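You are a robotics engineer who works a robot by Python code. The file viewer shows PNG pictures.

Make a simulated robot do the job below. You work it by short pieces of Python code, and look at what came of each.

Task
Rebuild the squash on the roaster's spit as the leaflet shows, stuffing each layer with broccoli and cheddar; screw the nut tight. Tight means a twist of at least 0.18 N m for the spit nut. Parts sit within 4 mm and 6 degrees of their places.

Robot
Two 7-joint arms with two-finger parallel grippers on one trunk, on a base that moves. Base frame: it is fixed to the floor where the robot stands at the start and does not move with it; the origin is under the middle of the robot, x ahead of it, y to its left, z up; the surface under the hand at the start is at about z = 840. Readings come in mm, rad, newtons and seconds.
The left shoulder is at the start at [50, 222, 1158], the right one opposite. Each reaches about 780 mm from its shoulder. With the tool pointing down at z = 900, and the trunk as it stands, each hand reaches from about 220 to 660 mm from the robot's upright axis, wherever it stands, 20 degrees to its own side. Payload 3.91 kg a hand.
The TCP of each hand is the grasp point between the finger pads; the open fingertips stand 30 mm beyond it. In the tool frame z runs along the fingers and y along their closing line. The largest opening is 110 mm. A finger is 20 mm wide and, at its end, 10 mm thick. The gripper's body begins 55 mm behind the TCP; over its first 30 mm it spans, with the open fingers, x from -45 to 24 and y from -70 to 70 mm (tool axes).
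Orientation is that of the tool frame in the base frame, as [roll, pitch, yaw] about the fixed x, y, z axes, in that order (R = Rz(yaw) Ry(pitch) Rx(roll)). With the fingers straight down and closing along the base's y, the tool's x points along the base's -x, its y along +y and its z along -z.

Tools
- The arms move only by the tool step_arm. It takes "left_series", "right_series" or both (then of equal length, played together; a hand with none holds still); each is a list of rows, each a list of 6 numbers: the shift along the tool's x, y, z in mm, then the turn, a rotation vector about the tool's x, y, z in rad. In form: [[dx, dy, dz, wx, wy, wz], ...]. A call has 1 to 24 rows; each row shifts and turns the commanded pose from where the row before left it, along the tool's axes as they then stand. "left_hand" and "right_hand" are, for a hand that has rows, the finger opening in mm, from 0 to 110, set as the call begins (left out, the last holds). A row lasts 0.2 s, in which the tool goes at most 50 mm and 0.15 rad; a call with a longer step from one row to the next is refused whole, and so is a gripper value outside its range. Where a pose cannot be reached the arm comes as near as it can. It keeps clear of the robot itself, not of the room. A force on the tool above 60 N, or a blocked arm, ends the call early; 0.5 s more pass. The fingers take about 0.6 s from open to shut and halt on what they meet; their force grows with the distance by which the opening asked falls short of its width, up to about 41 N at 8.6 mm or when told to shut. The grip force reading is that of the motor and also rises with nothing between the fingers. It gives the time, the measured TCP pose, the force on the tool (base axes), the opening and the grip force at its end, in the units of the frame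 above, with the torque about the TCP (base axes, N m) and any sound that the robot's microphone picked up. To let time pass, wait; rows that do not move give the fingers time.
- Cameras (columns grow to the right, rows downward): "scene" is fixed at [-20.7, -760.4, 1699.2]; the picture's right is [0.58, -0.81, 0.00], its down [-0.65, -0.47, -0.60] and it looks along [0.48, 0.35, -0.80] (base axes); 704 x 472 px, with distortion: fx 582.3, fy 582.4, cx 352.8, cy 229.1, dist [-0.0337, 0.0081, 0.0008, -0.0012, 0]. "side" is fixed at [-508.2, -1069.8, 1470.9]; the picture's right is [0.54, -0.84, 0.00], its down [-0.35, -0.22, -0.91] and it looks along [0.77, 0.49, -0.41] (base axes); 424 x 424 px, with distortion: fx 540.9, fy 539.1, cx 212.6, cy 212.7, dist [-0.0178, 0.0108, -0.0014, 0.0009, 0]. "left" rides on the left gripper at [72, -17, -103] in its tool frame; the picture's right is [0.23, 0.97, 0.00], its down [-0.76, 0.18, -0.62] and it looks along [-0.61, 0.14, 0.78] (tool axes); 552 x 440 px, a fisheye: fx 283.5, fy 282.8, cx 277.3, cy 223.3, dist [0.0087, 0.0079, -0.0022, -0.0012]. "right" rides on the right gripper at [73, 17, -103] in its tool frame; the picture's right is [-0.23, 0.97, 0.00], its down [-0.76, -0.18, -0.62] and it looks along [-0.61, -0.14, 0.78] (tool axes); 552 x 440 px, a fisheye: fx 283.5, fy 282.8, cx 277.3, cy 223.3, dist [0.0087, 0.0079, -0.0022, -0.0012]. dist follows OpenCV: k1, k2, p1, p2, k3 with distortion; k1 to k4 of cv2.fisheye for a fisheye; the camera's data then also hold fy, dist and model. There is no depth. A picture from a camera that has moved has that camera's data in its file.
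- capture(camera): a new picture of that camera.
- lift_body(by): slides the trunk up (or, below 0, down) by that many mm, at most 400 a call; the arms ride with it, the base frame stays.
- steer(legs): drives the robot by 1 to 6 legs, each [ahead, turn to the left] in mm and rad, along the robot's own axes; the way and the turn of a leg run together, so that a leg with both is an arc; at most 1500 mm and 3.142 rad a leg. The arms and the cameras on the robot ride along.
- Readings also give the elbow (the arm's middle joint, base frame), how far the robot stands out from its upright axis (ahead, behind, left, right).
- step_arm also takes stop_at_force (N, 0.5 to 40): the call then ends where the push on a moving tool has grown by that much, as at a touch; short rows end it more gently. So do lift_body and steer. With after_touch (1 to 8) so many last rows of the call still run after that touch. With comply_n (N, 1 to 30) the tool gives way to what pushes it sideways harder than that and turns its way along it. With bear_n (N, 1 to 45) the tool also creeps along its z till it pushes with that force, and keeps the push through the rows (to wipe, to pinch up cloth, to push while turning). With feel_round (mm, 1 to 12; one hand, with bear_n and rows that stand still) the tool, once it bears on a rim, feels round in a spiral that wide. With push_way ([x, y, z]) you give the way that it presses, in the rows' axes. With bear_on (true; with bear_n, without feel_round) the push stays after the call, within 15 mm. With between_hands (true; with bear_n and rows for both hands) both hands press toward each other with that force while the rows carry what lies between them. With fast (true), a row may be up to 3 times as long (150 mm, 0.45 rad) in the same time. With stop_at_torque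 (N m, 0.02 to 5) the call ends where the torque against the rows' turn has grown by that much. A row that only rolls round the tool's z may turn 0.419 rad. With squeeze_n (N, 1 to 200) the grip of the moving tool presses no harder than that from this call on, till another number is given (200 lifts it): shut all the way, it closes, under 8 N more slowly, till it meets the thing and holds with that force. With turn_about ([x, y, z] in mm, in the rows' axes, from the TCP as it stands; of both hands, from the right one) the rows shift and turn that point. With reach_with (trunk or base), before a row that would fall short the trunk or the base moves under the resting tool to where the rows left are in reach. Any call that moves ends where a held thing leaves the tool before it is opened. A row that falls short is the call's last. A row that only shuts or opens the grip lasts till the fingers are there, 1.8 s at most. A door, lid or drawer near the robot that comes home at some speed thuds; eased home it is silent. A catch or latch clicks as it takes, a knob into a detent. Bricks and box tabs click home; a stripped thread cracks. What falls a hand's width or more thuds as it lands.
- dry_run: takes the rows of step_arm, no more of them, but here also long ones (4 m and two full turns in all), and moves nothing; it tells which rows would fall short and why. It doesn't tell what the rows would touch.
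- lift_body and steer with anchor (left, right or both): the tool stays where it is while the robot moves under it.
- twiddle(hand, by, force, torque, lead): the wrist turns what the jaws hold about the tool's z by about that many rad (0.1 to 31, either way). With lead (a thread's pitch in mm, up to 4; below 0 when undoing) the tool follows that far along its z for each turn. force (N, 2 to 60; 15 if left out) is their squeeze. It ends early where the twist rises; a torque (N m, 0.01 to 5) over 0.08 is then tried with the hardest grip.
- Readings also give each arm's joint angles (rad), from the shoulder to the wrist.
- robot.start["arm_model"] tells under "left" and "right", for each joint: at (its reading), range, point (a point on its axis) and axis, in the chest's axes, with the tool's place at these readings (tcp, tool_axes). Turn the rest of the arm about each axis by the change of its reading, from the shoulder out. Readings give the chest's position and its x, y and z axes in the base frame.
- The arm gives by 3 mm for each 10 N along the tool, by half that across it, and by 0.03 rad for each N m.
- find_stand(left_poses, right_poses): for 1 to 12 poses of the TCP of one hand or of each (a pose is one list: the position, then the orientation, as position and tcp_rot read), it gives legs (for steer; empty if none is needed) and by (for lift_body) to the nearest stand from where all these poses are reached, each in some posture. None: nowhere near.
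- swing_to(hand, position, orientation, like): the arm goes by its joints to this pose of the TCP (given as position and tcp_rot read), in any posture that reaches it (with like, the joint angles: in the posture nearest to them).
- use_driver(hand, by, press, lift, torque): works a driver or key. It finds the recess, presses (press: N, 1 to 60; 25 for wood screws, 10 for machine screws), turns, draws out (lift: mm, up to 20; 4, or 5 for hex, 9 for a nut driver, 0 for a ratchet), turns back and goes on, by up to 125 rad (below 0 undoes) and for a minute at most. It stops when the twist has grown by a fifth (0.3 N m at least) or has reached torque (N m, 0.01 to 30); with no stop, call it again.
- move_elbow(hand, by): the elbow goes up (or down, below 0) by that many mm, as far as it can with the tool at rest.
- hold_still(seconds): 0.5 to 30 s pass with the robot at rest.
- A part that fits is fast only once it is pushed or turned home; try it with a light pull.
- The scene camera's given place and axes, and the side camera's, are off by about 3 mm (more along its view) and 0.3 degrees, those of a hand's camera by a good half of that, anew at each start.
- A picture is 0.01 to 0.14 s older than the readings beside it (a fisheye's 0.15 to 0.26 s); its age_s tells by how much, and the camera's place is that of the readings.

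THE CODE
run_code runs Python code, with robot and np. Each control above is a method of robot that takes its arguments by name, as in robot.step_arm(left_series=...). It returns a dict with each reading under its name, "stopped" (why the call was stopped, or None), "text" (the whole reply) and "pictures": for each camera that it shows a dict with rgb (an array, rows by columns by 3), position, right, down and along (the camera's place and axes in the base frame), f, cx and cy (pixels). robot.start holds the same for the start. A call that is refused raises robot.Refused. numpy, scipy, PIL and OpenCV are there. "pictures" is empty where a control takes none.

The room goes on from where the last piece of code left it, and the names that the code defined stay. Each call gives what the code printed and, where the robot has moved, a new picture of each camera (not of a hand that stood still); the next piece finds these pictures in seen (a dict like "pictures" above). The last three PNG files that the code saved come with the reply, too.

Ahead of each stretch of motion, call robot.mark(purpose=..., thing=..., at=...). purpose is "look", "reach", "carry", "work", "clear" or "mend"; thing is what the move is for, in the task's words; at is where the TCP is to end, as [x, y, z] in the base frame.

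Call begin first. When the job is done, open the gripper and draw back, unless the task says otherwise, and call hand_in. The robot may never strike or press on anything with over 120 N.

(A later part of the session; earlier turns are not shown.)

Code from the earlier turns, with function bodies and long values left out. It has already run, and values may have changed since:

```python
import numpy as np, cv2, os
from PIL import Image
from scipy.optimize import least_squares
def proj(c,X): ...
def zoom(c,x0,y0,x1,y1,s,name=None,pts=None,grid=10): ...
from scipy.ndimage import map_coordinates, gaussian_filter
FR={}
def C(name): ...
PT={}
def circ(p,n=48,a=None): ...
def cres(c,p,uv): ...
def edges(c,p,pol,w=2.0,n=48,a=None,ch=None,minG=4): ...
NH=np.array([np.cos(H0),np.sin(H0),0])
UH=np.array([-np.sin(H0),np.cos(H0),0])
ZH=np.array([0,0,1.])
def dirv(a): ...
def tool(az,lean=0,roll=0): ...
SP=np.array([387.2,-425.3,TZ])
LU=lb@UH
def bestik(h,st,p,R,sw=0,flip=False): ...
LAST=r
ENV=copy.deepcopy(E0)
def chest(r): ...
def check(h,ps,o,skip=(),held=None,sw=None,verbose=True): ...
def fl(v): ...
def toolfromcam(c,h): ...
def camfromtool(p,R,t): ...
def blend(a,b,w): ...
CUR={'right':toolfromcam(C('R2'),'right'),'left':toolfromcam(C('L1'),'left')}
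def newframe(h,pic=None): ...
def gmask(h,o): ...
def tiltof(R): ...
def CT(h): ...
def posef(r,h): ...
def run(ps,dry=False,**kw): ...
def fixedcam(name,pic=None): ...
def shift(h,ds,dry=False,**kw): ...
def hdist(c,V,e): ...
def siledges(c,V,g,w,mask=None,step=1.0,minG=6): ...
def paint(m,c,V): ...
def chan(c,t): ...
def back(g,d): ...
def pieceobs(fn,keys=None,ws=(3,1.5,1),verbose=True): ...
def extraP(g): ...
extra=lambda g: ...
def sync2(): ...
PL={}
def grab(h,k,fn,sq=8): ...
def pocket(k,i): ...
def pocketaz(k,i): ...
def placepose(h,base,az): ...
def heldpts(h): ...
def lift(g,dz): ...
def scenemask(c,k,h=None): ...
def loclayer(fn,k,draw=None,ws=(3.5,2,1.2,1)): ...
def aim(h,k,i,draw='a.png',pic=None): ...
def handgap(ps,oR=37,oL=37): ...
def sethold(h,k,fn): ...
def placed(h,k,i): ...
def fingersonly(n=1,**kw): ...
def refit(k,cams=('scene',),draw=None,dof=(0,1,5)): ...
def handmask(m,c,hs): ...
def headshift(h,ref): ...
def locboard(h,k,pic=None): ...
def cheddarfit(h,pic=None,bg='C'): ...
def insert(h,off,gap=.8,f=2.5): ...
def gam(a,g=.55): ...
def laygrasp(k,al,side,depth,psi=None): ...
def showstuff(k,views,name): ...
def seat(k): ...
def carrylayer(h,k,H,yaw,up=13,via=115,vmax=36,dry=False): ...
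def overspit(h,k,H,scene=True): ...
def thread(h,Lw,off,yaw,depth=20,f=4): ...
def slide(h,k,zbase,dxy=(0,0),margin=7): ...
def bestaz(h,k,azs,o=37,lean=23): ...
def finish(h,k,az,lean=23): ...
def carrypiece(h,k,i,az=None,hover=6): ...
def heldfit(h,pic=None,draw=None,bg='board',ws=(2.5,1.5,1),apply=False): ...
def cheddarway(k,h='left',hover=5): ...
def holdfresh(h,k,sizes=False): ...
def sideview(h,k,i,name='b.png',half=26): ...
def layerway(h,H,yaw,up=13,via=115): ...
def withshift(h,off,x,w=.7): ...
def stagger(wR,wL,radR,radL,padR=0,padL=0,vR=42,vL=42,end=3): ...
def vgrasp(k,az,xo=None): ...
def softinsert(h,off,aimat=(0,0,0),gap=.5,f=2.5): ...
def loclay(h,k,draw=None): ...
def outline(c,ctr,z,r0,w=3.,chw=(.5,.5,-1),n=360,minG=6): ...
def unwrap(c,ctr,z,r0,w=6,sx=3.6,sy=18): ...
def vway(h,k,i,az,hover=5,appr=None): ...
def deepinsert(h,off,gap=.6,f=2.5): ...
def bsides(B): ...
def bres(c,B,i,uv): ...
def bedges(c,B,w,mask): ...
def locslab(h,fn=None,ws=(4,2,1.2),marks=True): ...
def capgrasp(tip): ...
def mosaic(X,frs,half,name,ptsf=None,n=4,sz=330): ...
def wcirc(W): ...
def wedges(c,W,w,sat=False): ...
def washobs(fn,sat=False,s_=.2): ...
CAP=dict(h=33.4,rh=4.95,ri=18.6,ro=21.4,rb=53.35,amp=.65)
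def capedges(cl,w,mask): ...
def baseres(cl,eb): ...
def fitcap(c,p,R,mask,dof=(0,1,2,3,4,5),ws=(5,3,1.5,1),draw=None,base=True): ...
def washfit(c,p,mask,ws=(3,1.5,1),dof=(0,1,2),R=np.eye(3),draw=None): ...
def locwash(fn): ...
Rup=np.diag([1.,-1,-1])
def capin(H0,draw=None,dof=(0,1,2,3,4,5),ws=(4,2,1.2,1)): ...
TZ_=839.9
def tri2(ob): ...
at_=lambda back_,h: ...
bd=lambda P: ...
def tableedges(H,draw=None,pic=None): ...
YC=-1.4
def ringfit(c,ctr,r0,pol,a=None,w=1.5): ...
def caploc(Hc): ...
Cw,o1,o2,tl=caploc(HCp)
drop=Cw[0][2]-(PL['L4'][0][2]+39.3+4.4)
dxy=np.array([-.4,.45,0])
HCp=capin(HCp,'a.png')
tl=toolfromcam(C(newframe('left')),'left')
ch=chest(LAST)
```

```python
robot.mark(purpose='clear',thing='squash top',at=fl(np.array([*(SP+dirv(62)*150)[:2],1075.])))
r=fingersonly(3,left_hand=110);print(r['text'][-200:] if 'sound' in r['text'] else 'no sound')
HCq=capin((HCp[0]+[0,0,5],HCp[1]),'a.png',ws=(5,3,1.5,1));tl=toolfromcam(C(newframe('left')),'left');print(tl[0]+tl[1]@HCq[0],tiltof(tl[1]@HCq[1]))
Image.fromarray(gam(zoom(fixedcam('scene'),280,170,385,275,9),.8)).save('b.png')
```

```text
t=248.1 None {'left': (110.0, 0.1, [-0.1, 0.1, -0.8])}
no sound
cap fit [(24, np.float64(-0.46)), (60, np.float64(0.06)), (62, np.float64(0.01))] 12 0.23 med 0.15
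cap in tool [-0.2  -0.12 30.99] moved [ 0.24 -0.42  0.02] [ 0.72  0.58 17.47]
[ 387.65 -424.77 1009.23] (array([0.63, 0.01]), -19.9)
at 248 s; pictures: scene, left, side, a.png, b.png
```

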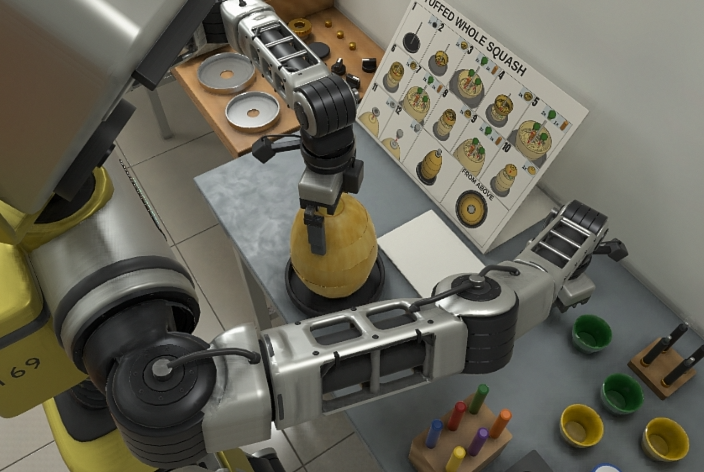

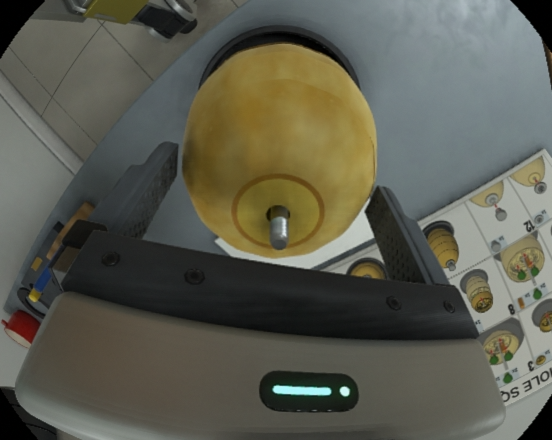

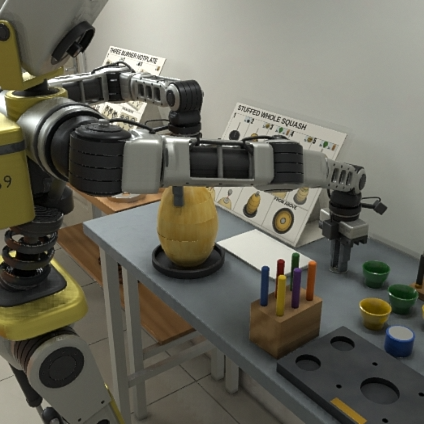

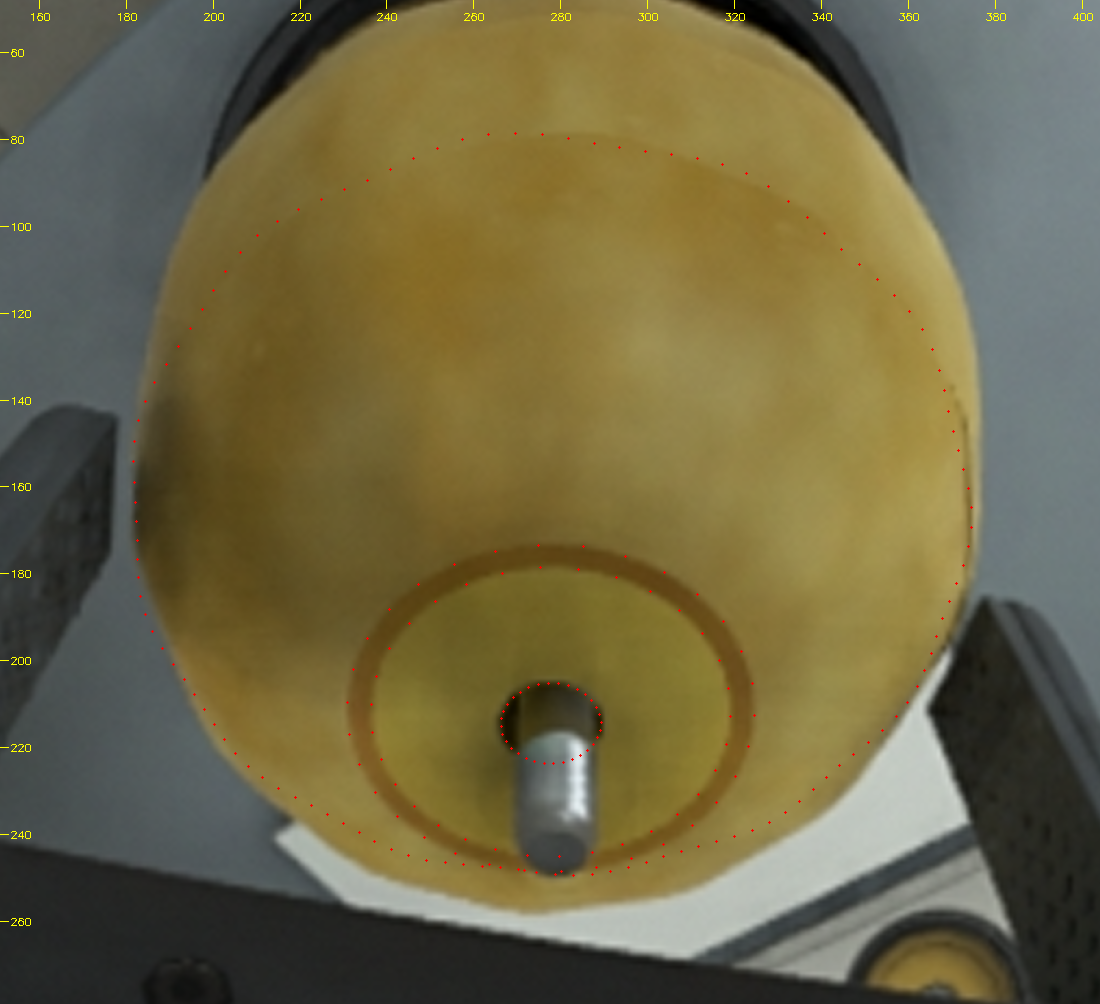

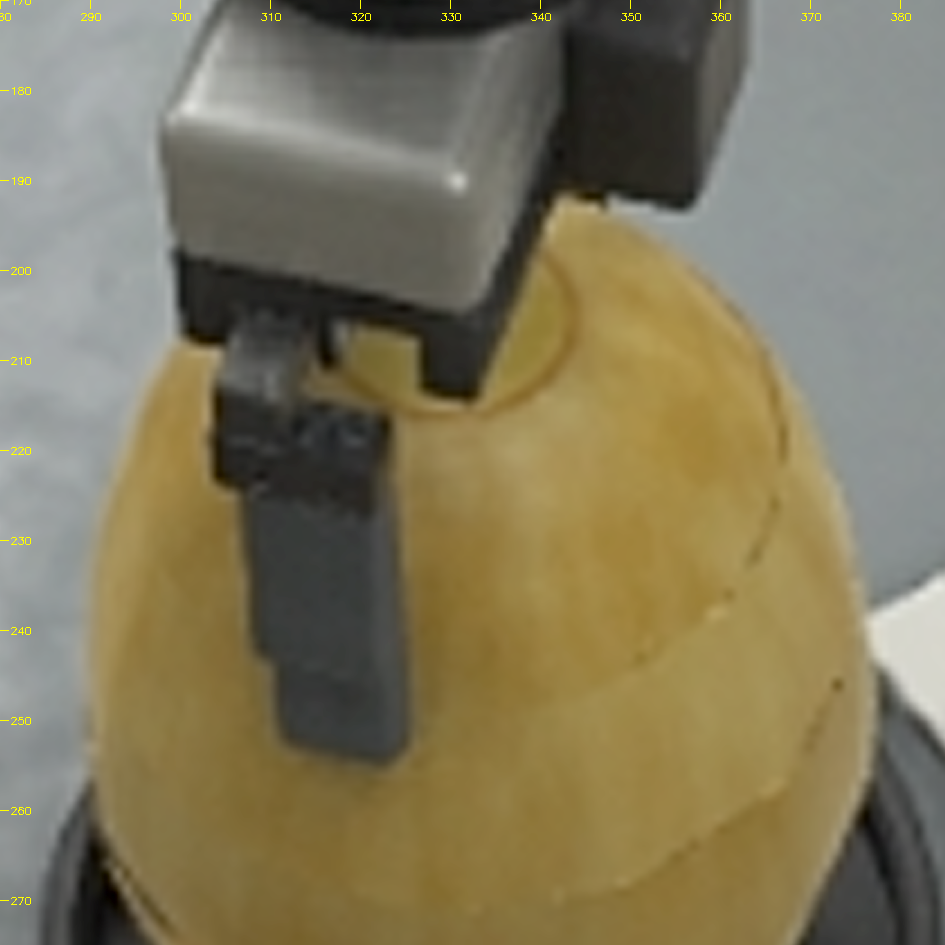

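```python
CAPW=np.array([387.9,-425.3,1008.8]);ENV['cap']=('cap',CAPW);ENV.pop('washer')
c0=(tl[0],CUR['left'][1]);CUR['left']=c0;sbL=(np.array([*(SP+dirv(62)*155)[:2],1078.]),tool(62,48))
wL=[c0,lift(c0,52),(np.array([*(SP+dirv(75)*85)[:2],1100.]),blend(c0,sbL,.35)[1]),sbL]
cR=CUR['right'];hw=np.array([-.3,0,25.0]);RW=tool(-31,0);hovW=(np.array([*SP[:2],PT['tip'][2]+7.7+10])-RW@hw,RW)
wR=[cR,lift(cR,70),(np.array([470,-570,1105.]),RW),(hovW[0]+dirv(-62)*50+ZH*14,RW),hovW]
ps=stagger(wR,wL,[55,70,30],[25,45],padR=1,vR=36,vL=30);print(len(ps['right']))
check('left',ps['left'],110);check('right',ps['right'],17,held=circ([0,0,32.8,20],16))
if handgap(ps,17,110)>40 and run(ps,dry=True):
    robot.mark(purpose='carry',thing='washer onto the spit',at=fl(lift(hovW,-29)[0]))
    r=run(ps)
```

```text
20
left 20 rows; joint margin (0.28, 4, 6) [('f:cap', (6.7, 0)), ('f:L4', (11.2, 0)), ('f:inB6', (24.9, 0)), ('f:inC4', (36.7, 0)), ('f:spit', (41.1, 3)), ('f:inB3', (42.7, 0))]
right 20 rows; joint margin (0.54, 3, 5) [('h:table', (1.3, 0)), ('f:table', (4.1, 0)), ('f:spit', (13.5, 16)), ('h:spit', (14.4, 15)), ('f:cup0', (29.0, 0)), ('h:cap', (29.6, 16))]
hand gap (109, 19)
t=252.1 stopped=None
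 right p=[ 389.9 -425.9 1102.4] open=16.1 grip=12.1 F=[0.2, 0.8, -0.1] M=[-0.03, 0.0, 0.01] q=[ 2.08  0.25 -1.82  1.87 -1.13  1.33  1.68] elbz=1353
 left p=[ 460.8 -288.9 1079.1] open=110.0 grip=0.0 F=[0.0, -0.3, -0.2] M=[0.0, 0.0, 0.01] q=[ 1.08  1.16 -1.02  2.04  2.1  -1.21 -0.95] elbz=1163
 left_mean force: [0.01, 0.22, 0.45]
 right_mean force: [-0.09, -0.07, -0.46]
 left joints allow a turn about the tool's z of: [2.094, -4.014]
 right joints allow a turn about the tool's z of: [1.92, -4.712]
  right read-target [ 1.2  -0.27 -2.13] [-2. -2. -2.]
  left read-target [-0.02 -0.06  1.25] [ 6. -2. -6.]
at 252 s; pictures: scene, right, left, side
```

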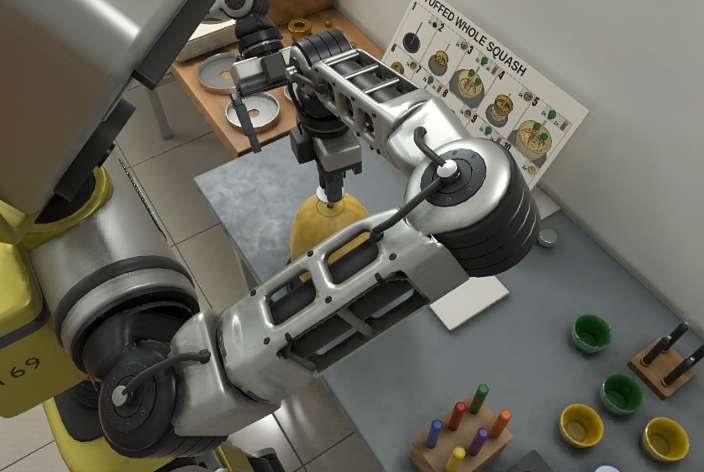

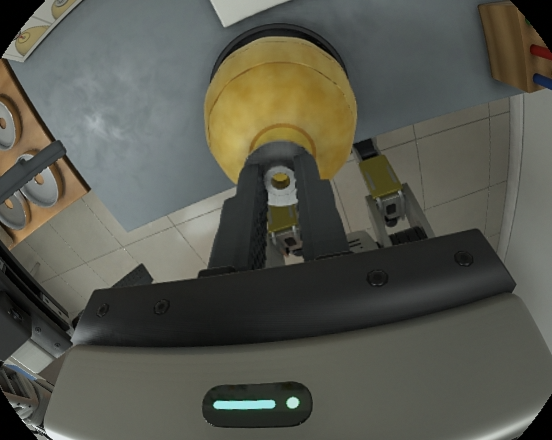

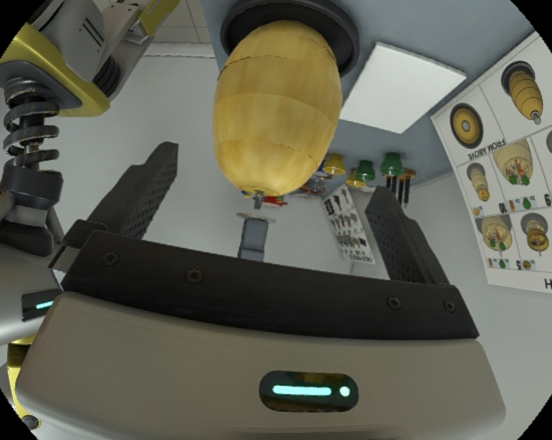

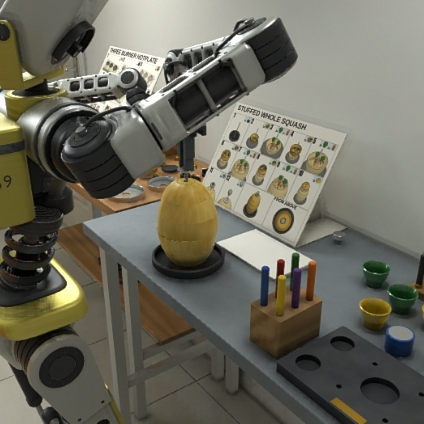

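```python
def overcap(h='right',maskf=None,draw=None):
    fn=newframe(h);c=C(fn);tl=toolfromcam(c,h);ctr=CAPW+ZH*33.5;m=gmask(h,LAST[h+'_opening']+1.5)
    if maskf is not None: paint(m,CT(h),maskf)
    y=np.zeros(2)
    for w in (3,1.5,1):
        E=[]
        for r_,pol in ((CAP['ri'],-1),(CAP['ro'],1)):
            cc=[ctr[0]+y[0],ctr[1]+y[1],ctr[2],r_];a=np.linspace(0,2*np.pi,120,endpoint=False);uv=proj(c,circ(cc,a=a)).round().astype(int);ok=m[uv[:,1],uv[:,0]]==0
            e=edges(c,cc,pol,min(w,2),a=a[ok],ch=(0,1,0),minG=4) if ok.sum()>3 else []
            if len(e)>3:E.append((r_,e))
        s=least_squares(lambda y:np.concatenate([cres(c,[ctr[0]+y[0],ctr[1]+y[1],ctr[2],r_],e) for r_,e in E]),y,loss='cauchy',f_scale=.3);y=s.x
    print('cap ring seen - map',y,[len(e) for _,e in E],np.median(np.abs(s.fun)).round(2))
    if draw: u=proj(c,ctr)[0].astype(int);Image.fromarray(gam(zoom(c,u[0]-50,u[1]-45,u[0]+50,u[1]+65,9,pts=np.vstack([proj(c,circ([ctr[0]+y[0],ctr[1]+y[1],ctr[2],r_],48)) for r_ in (CAP['ri'],CAP['ro'])])),.8)).save(draw)
    return fn,tl,(tl[0]-[*y,0],tl[1])
fn,tl,tl2=overcap('right',circ([0,0,31,21],24),'a.png')
cR=dict(CT('right'),rgb=FR[fn]['pic']['rgb']);HW=washfit(cR,np.array([-.3,.1,25.]),gmask('right',LAST['right_opening']+1.5),R=Rup,dof=(0,1));print('hub top in tool',HW[0])
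wb=HW[0]+[0,0,7.7];print('readings',tl[0]+tl[1]@wb-PT['tip'],'by ring',tl2[0]+tl2[1]@wb-PT['tip'])
fl_=newframe('left');cL=C(fl_);Wb=tl2[0]+tl2[1]@wb
pts=np.vstack([proj(cL,circ([*Wb,20],40)),proj(cL,circ([*PT['tip'],2.9],12)),proj(cL,circ([*(CAPW+ZH*33.5),21],40))])
Image.fromarray(gam(zoom(cL,228,180,286,232,18,pts=pts,grid=5),.75)).save('b.png')
sc=fixedcam('scene');pts=np.vstack([proj(sc,circ([*Wb[:2],Wb[2]+2.5,20],40)),proj(sc,circ([*PT['tip'],2.9],12)),proj(sc,circ([*(CAPW+ZH*33.5),21],40))])
Image.fromarray(gam(zoom(sc,305,175,355,225,18,pts=pts,grid=5),.8)).save('c.png')
```

```text
cap ring seen - map [-1.06 -0.3 ] [48, 57] 0.1
washer fit [(8, np.float64(0.1)), (32, np.float64(-0.27))] 0.26
hub top in tool [-0.5   0.01 25.  ]
readings [1.14 0.15 8.46] by ring [2.19 0.45 8.46]
at 252 s; pictures: a.png, b.png, c.png
```

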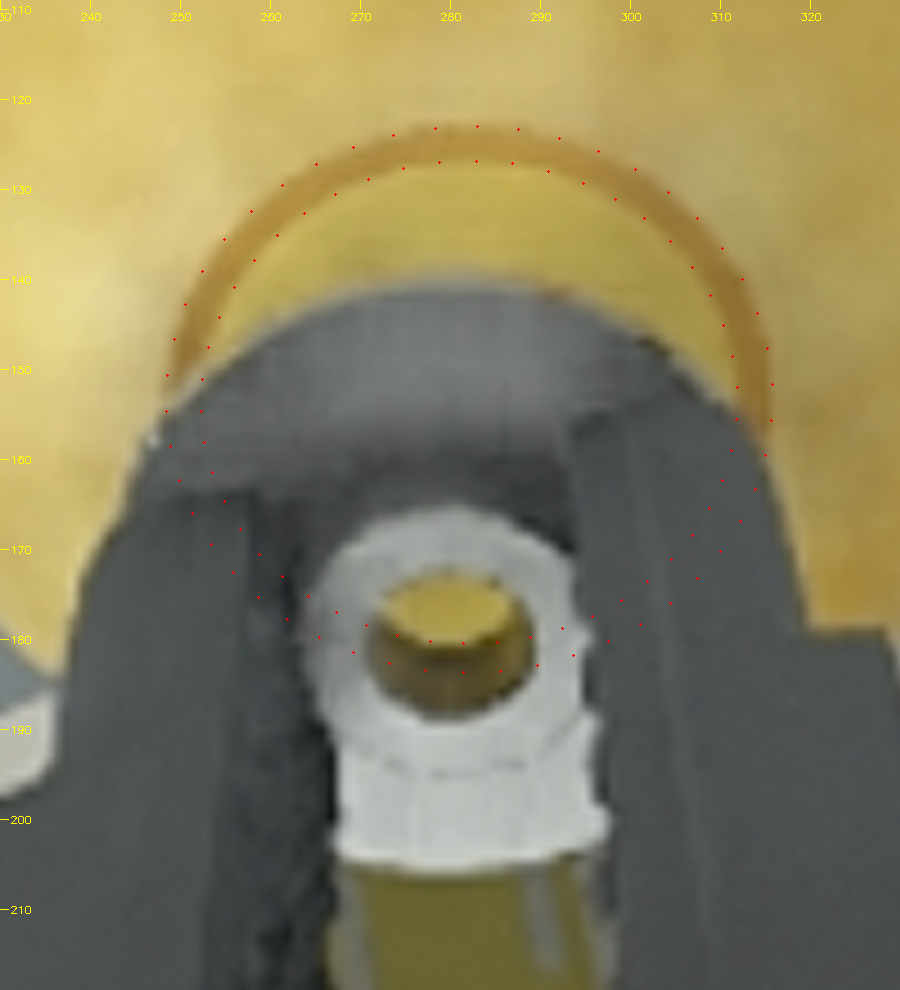

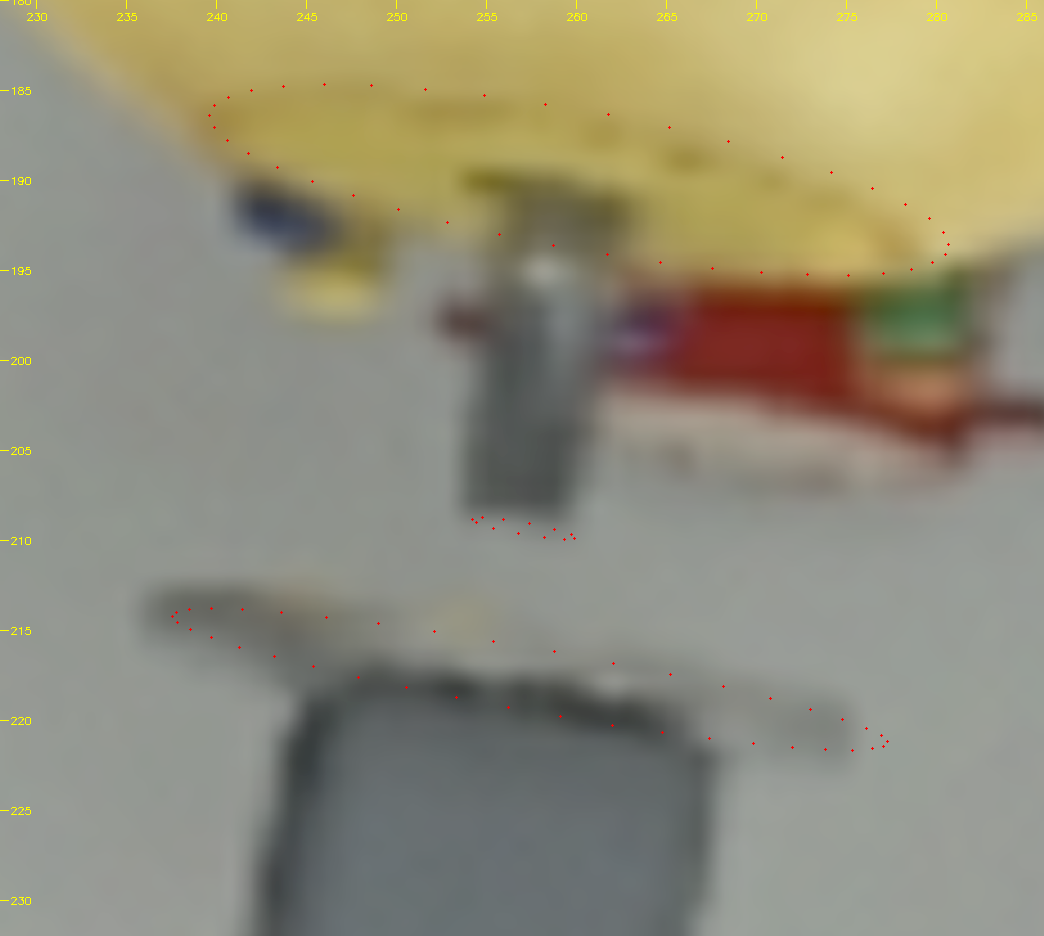

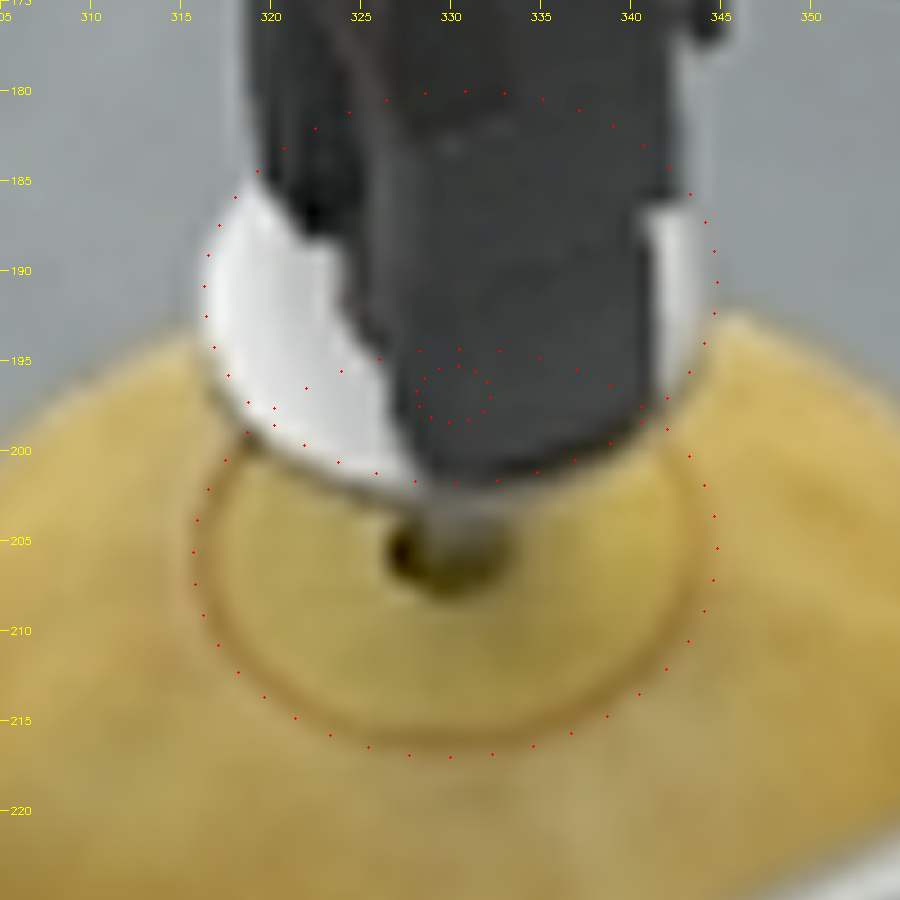

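```python
CUR['right']=(tl[0],RW);d=np.array([-1.05,-.5,0]);z0=tl[0][2]
r=shift('right',[d+[0,0,-z] for z in (2,4.5,7,9,11,14,18,22,25,26.6,27.6,28.5,29.4)],stop_at_force=2.5)
print('went down',z0-posef(r,'right')[0][2])
cL=C(newframe('left'));Image.fromarray(gam(zoom(cL,228,175,286,227,18,grid=5),.75)).save('b.png')
cR=dict(CT('right'),rgb=robot.capture(camera='right')['pictures']['right']['rgb']);Image.fromarray(gam(zoom(cR,235,125,325,225,9),.75)).save('a.png')
```

```text
t=254.9 stopped=stopped in row 12 (right hand): the force on the tool changed by as much as was asked; the commanded pose now lies on the row's line, as far along as the tool got
 right p=[ 388.5 -426.6 1077.5] open=16.1 grip=11.7 F=[0.2, 0.3, 0.4] M=[0.08, 0.0, 0.02] q=[ 2.04  0.24 -1.86  1.9  -1.18  1.28  1.71] elbz=1342
 right joints allow a turn about the tool's z of: [1.745, -4.712]
 stopped in row 12 (right hand): the force on the tool changed by as much as was asked; the commanded pose now lies on the row's line, as far along as the tool got
  right read-target [-0.39 -0.58  3.9 ] [-2. -2. -2.]
went down 25.500218273482687
at 255 s; pictures: scene, right, side, b.png, a.png
```

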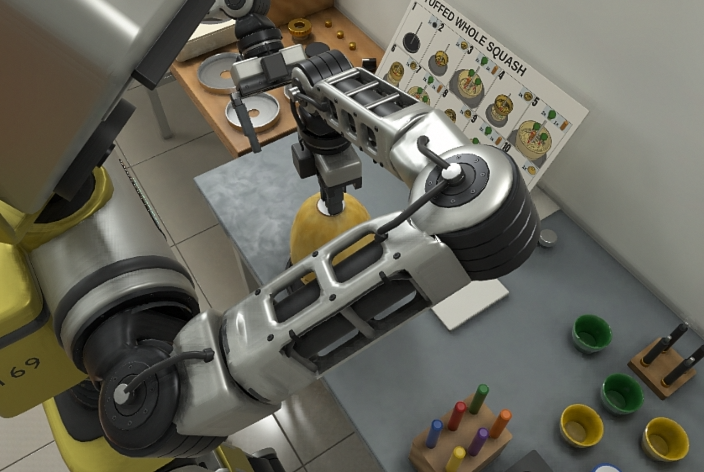

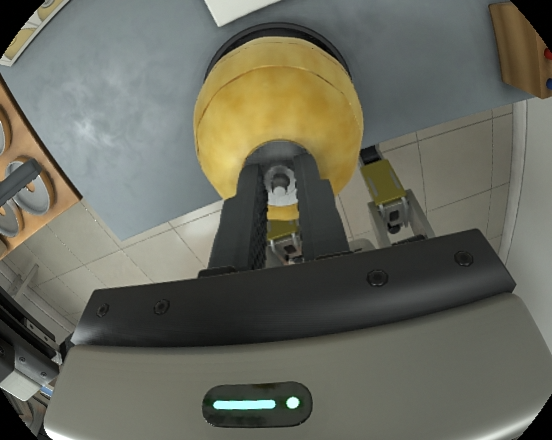

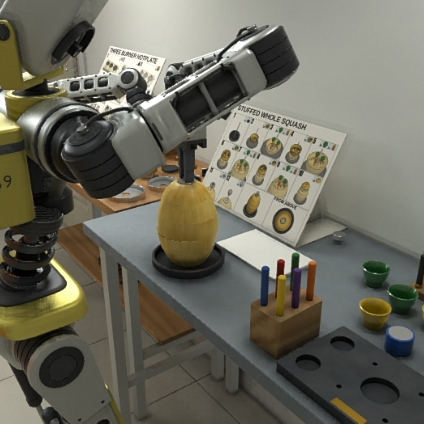

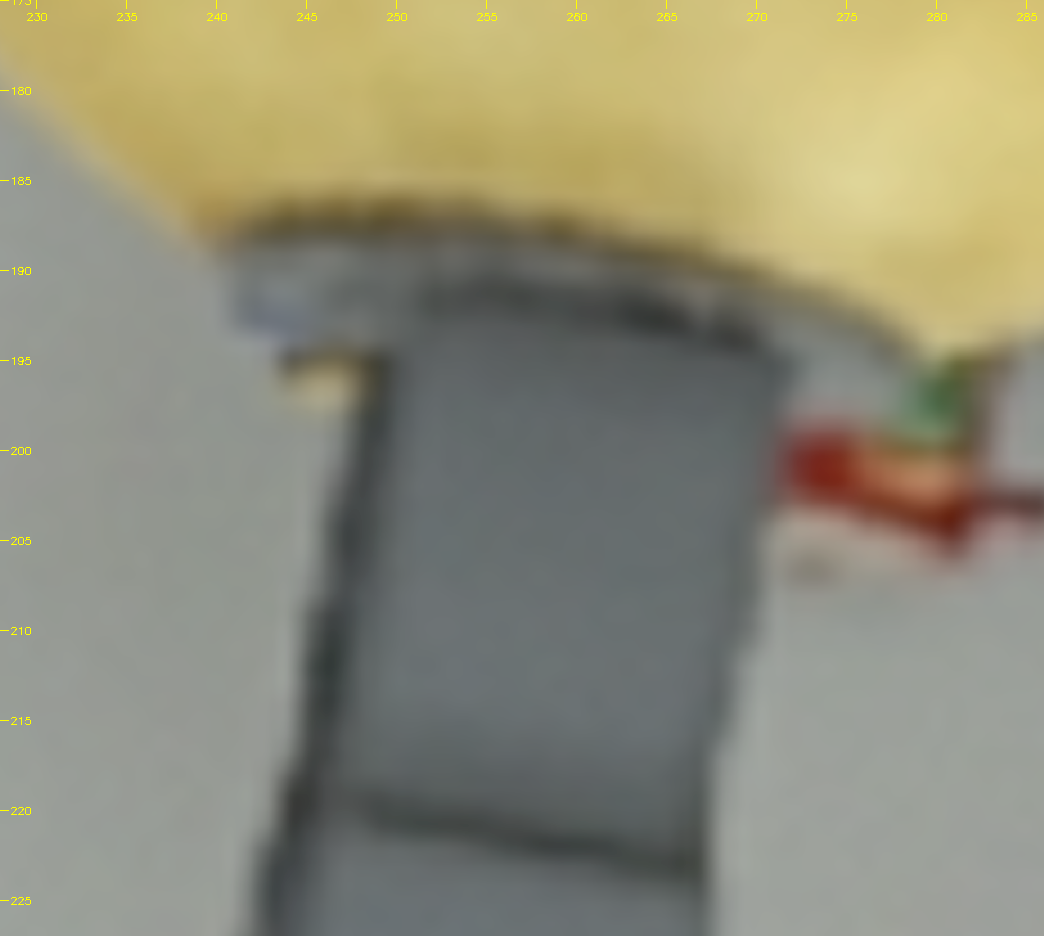

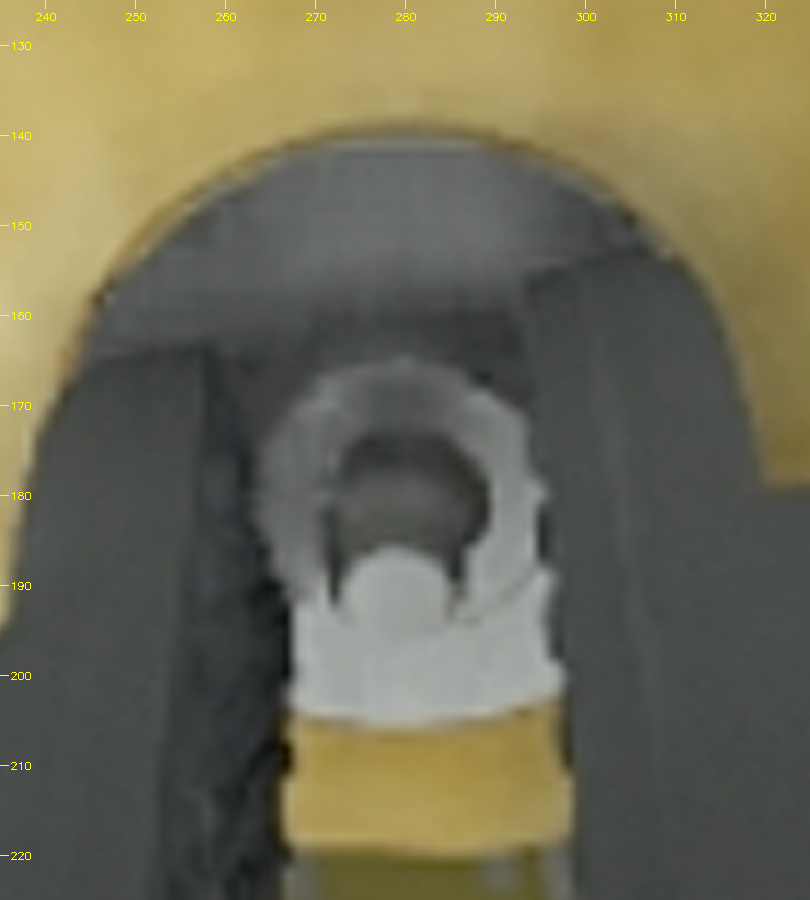

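```python
print([(k,np.round(FR[k]['tcp'][0])) for k in list(FR)[-16:]])
NT=np.array([670,-688.5,0,16.5,851.,862.,8.])  # x,y,yaw,circumradius,z0,z1,neck r
def nutpts(N):
    a=np.radians(N[2]+30*np.arange(12));P=np.c_[N[0]+N[3]*np.cos(a),N[1]+N[3]*np.sin(a)]
    return np.vstack([np.c_[P,np.full(12,N[4])],np.c_[P,np.full(12,N[5])],circ([N[0],N[1],TZ_,N[6]],20)])
nf=[k for k in FR if k[0]=='R' and np.linalg.norm(FR[k]['tcp'][0][:2]-[543,-735])<8];print(nf)
mosaic(np.array([670,-688.5,852.]),['Rf77']+nf+['Rf50','Rf49',fixedcam('side')],32,'a.png',ptsf=nutpts(NT),n=3,sz=480)
```

```text
[('Rf79', array([ 368., -411., 1034.])), ('Rf80', array([ 368., -412., 1031.])), ('Rf81', array([ 366., -414., 1021.])), ('Lf82', array([ 578., -377.,  893.])), ('Rf83', array([ 543., -736.,  896.])), ('Rf84', array([ 545., -735.,  873.])), ('Lf85', array([ 580., -374.,  870.])), ('Lf86', array([ 580., -379.,  891.])), ('Lf87', array([ 388., -427., 1100.])), ('Lf88', array([ 388., -427., 1100.])), ('Lf89', array([ 388., -426., 1070.])), ('Lf90', array([ 388., -424., 1040.])), ('Lf91', array([ 388., -424., 1040.])), ('Rf92', array([ 390., -426., 1102.])), ('Lf93', array([ 461., -289., 1079.])), ('Lf94', array([ 461., -289., 1079.]))]
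['Rf83', 'Rf84']
at 255 s; pictures: a.png
```

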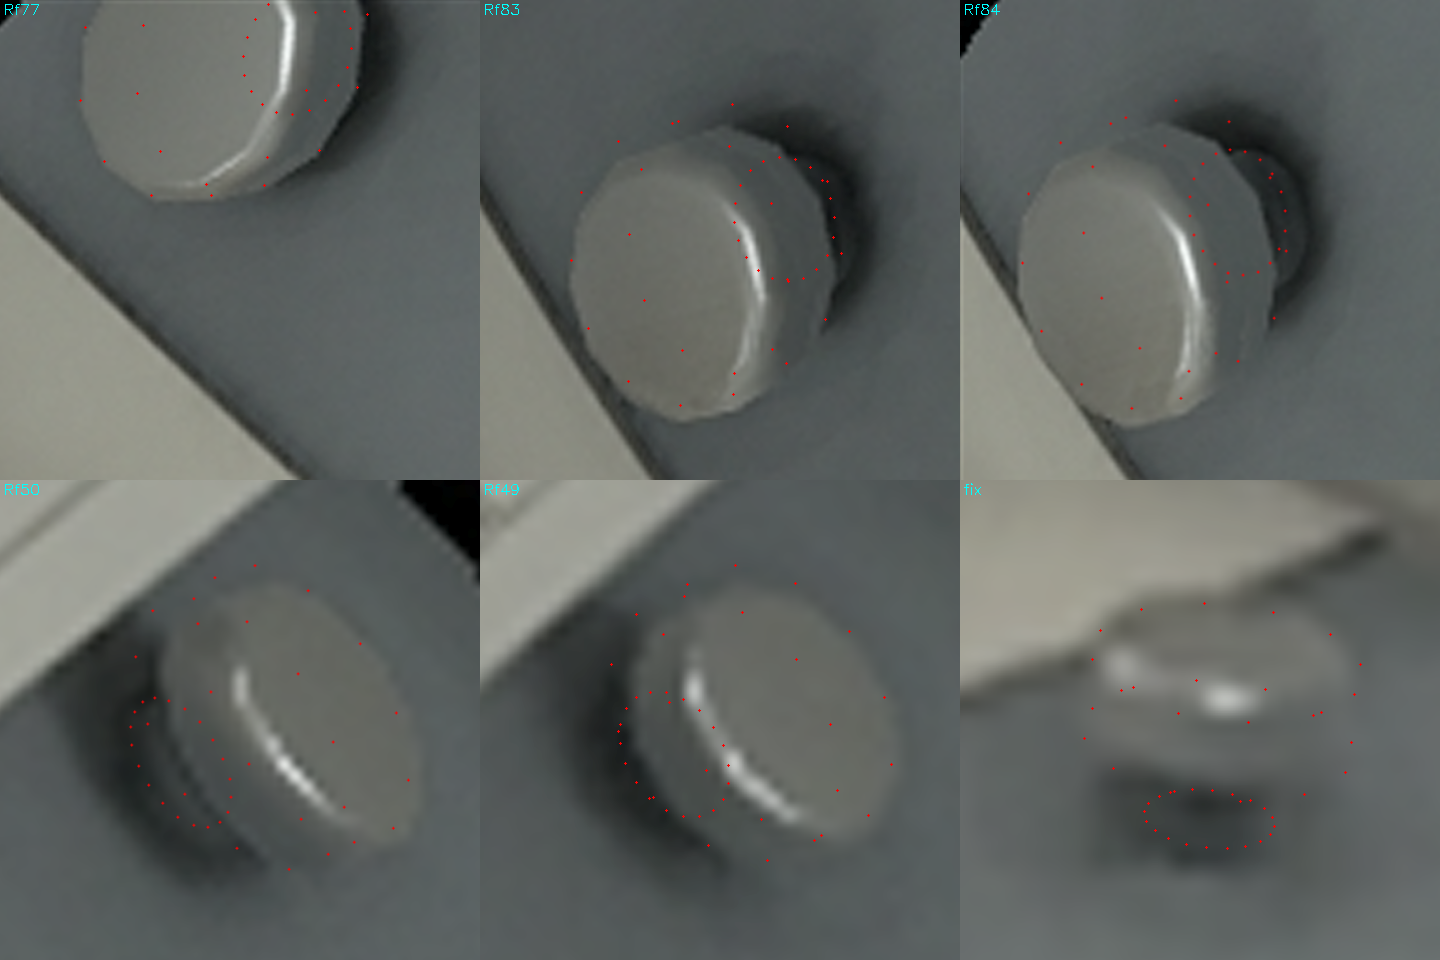

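```python
def nutV(N,ch=1.5):
    a=np.radians(N[2]+30*np.arange(12));U=np.c_[np.cos(a),np.sin(a)]
    return np.vstack([np.c_[N[:2]+U*r_,np.full(12,z)] for r_,z in ((N[3],N[4]),(N[3],N[5]-ch),(N[3]-ch,N[5]))])
def nchan(c): return gaussian_filter(c['rgb'].astype(float),(.6,.6,0))@np.array([1.6,.3,-.9])
fr=['Rf76','Rf77','Rf83','Rf84','Rf50','Rf49','Rf48'];cam={f_:C(f_) for f_ in fr};best=None
def lmask(c): return cv2.dilate((gaussian_filter(c['rgb'].astype(float).mean(2),1)>np.percentile(c['rgb'].mean(2),50)+60).astype(np.uint8),np.ones((3,3),np.uint8))
for y0 in (0,10,20):
    N=np.array([668.5,-687.5,y0,16.3,852.5,864.])
    for w in (3,2,1.2,1):
        E={f_:siledges(cam[f_],nutV(N),nchan(cam[f_]),w,None,minG=3) for f_ in fr}
        s=least_squares(lambda y:np.concatenate([hdist(cam[f_],nutV(y),E[f_]) for f_ in fr if len(E[f_])]),N,loss='cauchy',f_scale=.3);N=s.x
    print(N,len(s.fun),np.median(np.abs(s.fun)).round(3),s.cost)
    if best is None or s.cost/len(s.fun)<best[0]: best=(s.cost/len(s.fun),N)
NT=best[1]
mosaic(np.array([*NT[:2],852.]),['Rf77','Rf83','Rf84','Rf50','Rf49',fixedcam('side')],30,'a.png',ptsf=np.vstack([nutV(NT),circ([*NT[:2],TZ_,10.5],20)]),n=3,sz=480)
# leaflet's right edge
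zoom(fixedcam('scene'),440,60,620,270,5,'b.png');zoom(fixedcam('side'),270,110,380,260,7,'c.png')
```

```text
[ 667.56 -688.53    1.1    16.07  854.88  866.58] 565 0.194 11.158748394910713
[ 667.56 -688.53    1.22   16.06  854.87  866.59] 565 0.185 11.110777846327688
[ 667.56 -688.53   31.16   16.06  854.87  866.59] 564 0.189 10.990643281551673
at 255 s; pictures: a.png, b.png, c.png
```

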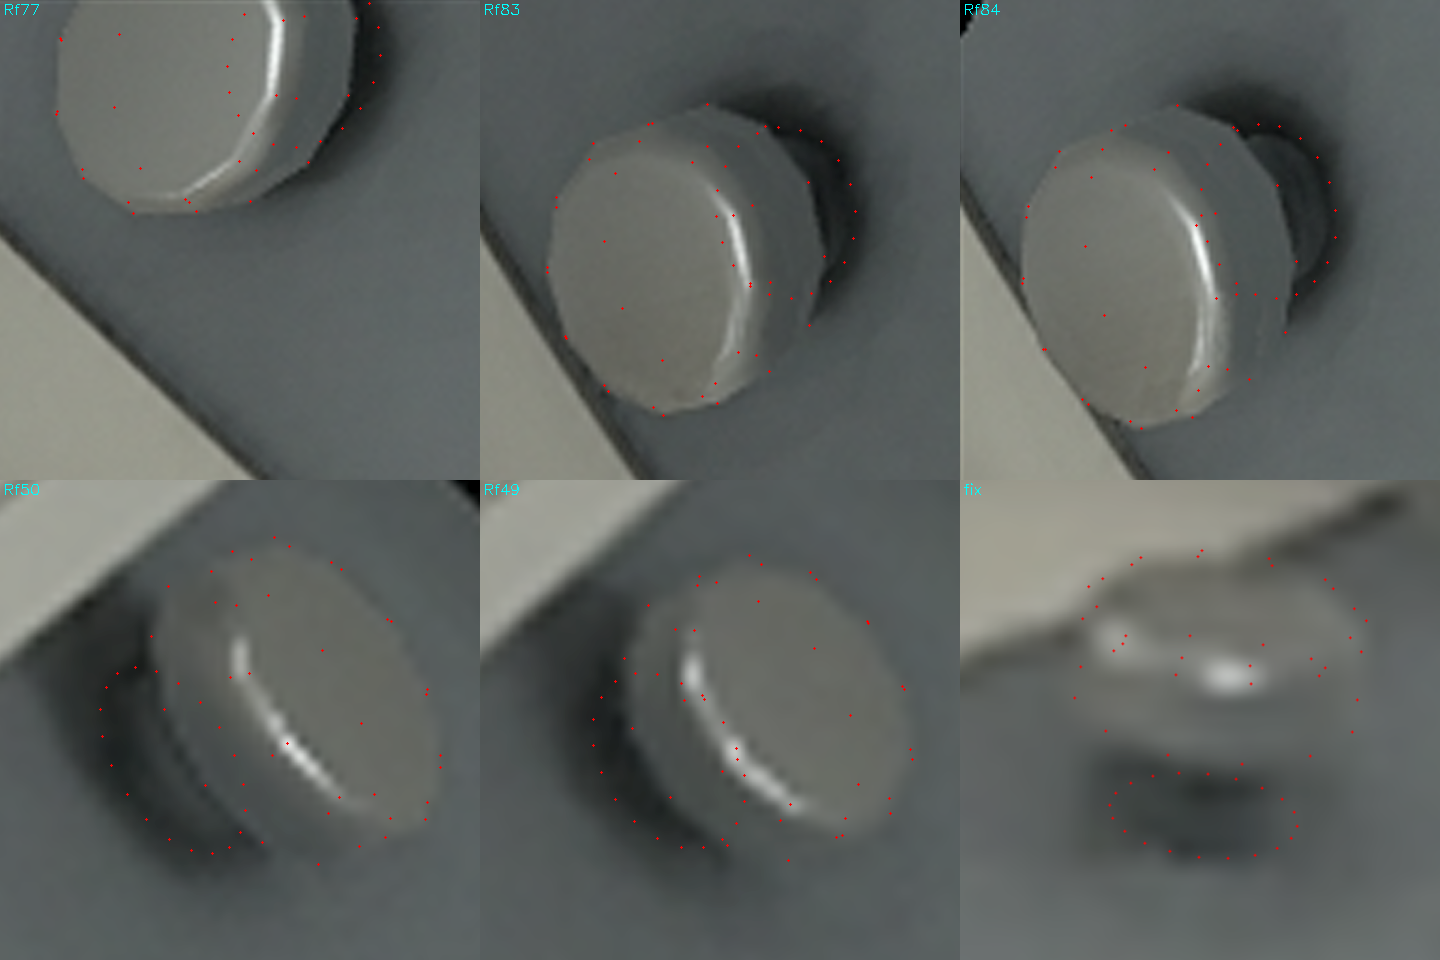

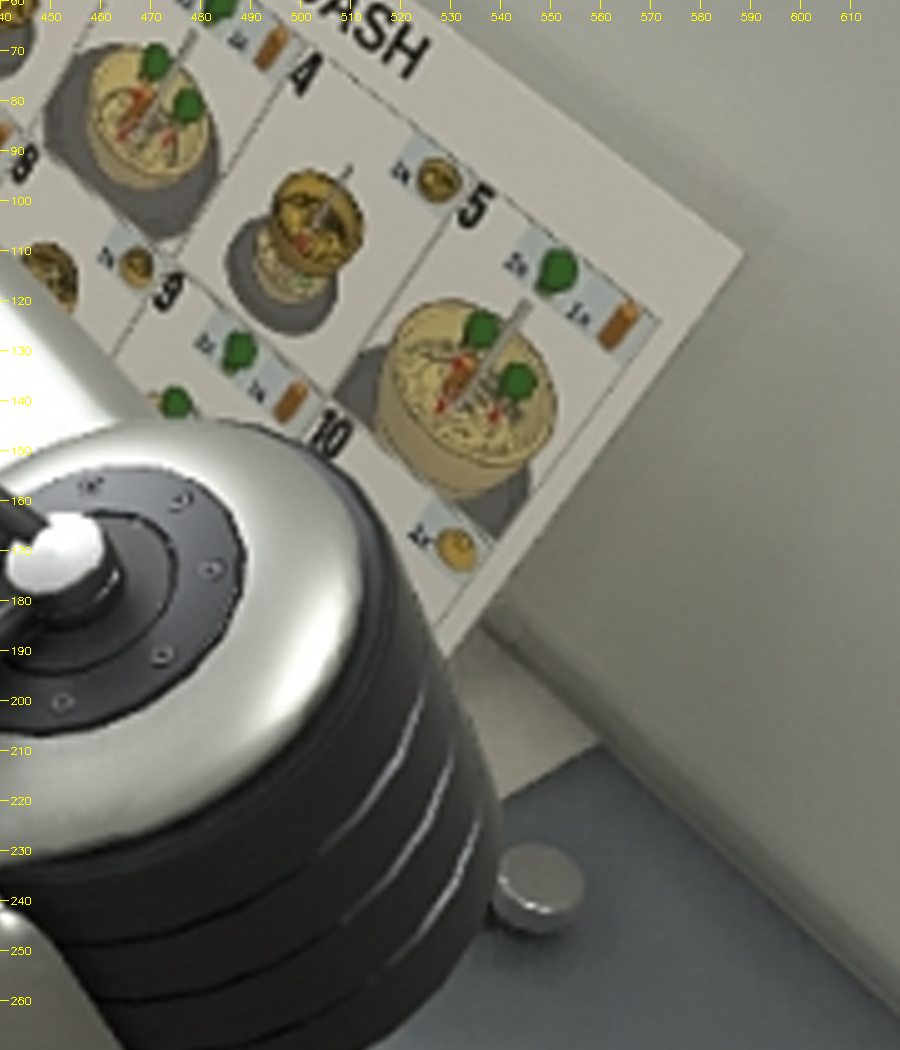

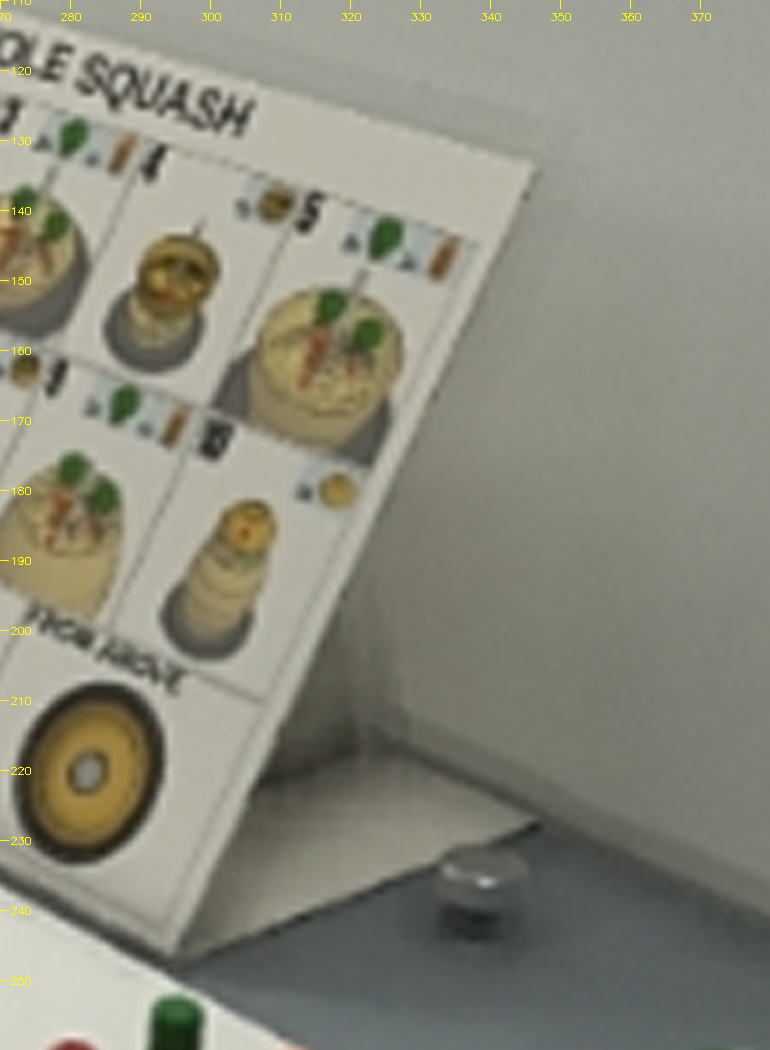

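```python
import inspect
S=fixedcam('scene');Image.fromarray(cv2.resize(S['rgb'],None,fx=2,fy=2,interpolation=cv2.INTER_CUBIC)).save('s.png')
Sd=fixedcam('side');Image.fromarray(cv2.resize(Sd['rgb'],None,fx=2,fy=2,interpolation=cv2.INTER_CUBIC)).save('d.png')
L=robot.capture(camera='left')['pictures']['left']
zoom(L,200,150,320,260,8,'l.png')
print({k:v for k,v in ENV.items() if k in ('nut','block','knives','cup0','spit','cap')})
print(PT['fo_right'],LU,NH,UH)
```

```text
{'spit': ('spit', array([ 388.13, -425.84,  839.92])), 'nut': ('nut', array([ 669.79, -687.98,  839.92])), 'block': ('block', array([ 250. , -739. ,  841.5])), 'cup0': ('cup', array([ 531. , -822. ,  841.5])), 'knives': ('knives', array([ 555. , -938. ,  841.5])), 'cap': ('cap', array([ 387.9, -425.3, 1008.8]))}
[-0.08  0.47 -0.11] -366.0295582277763 [ 0.93 -0.36  0.  ] [0.36 0.93 0.  ]
at 255 s; pictures: s.png, d.png, l.png
```

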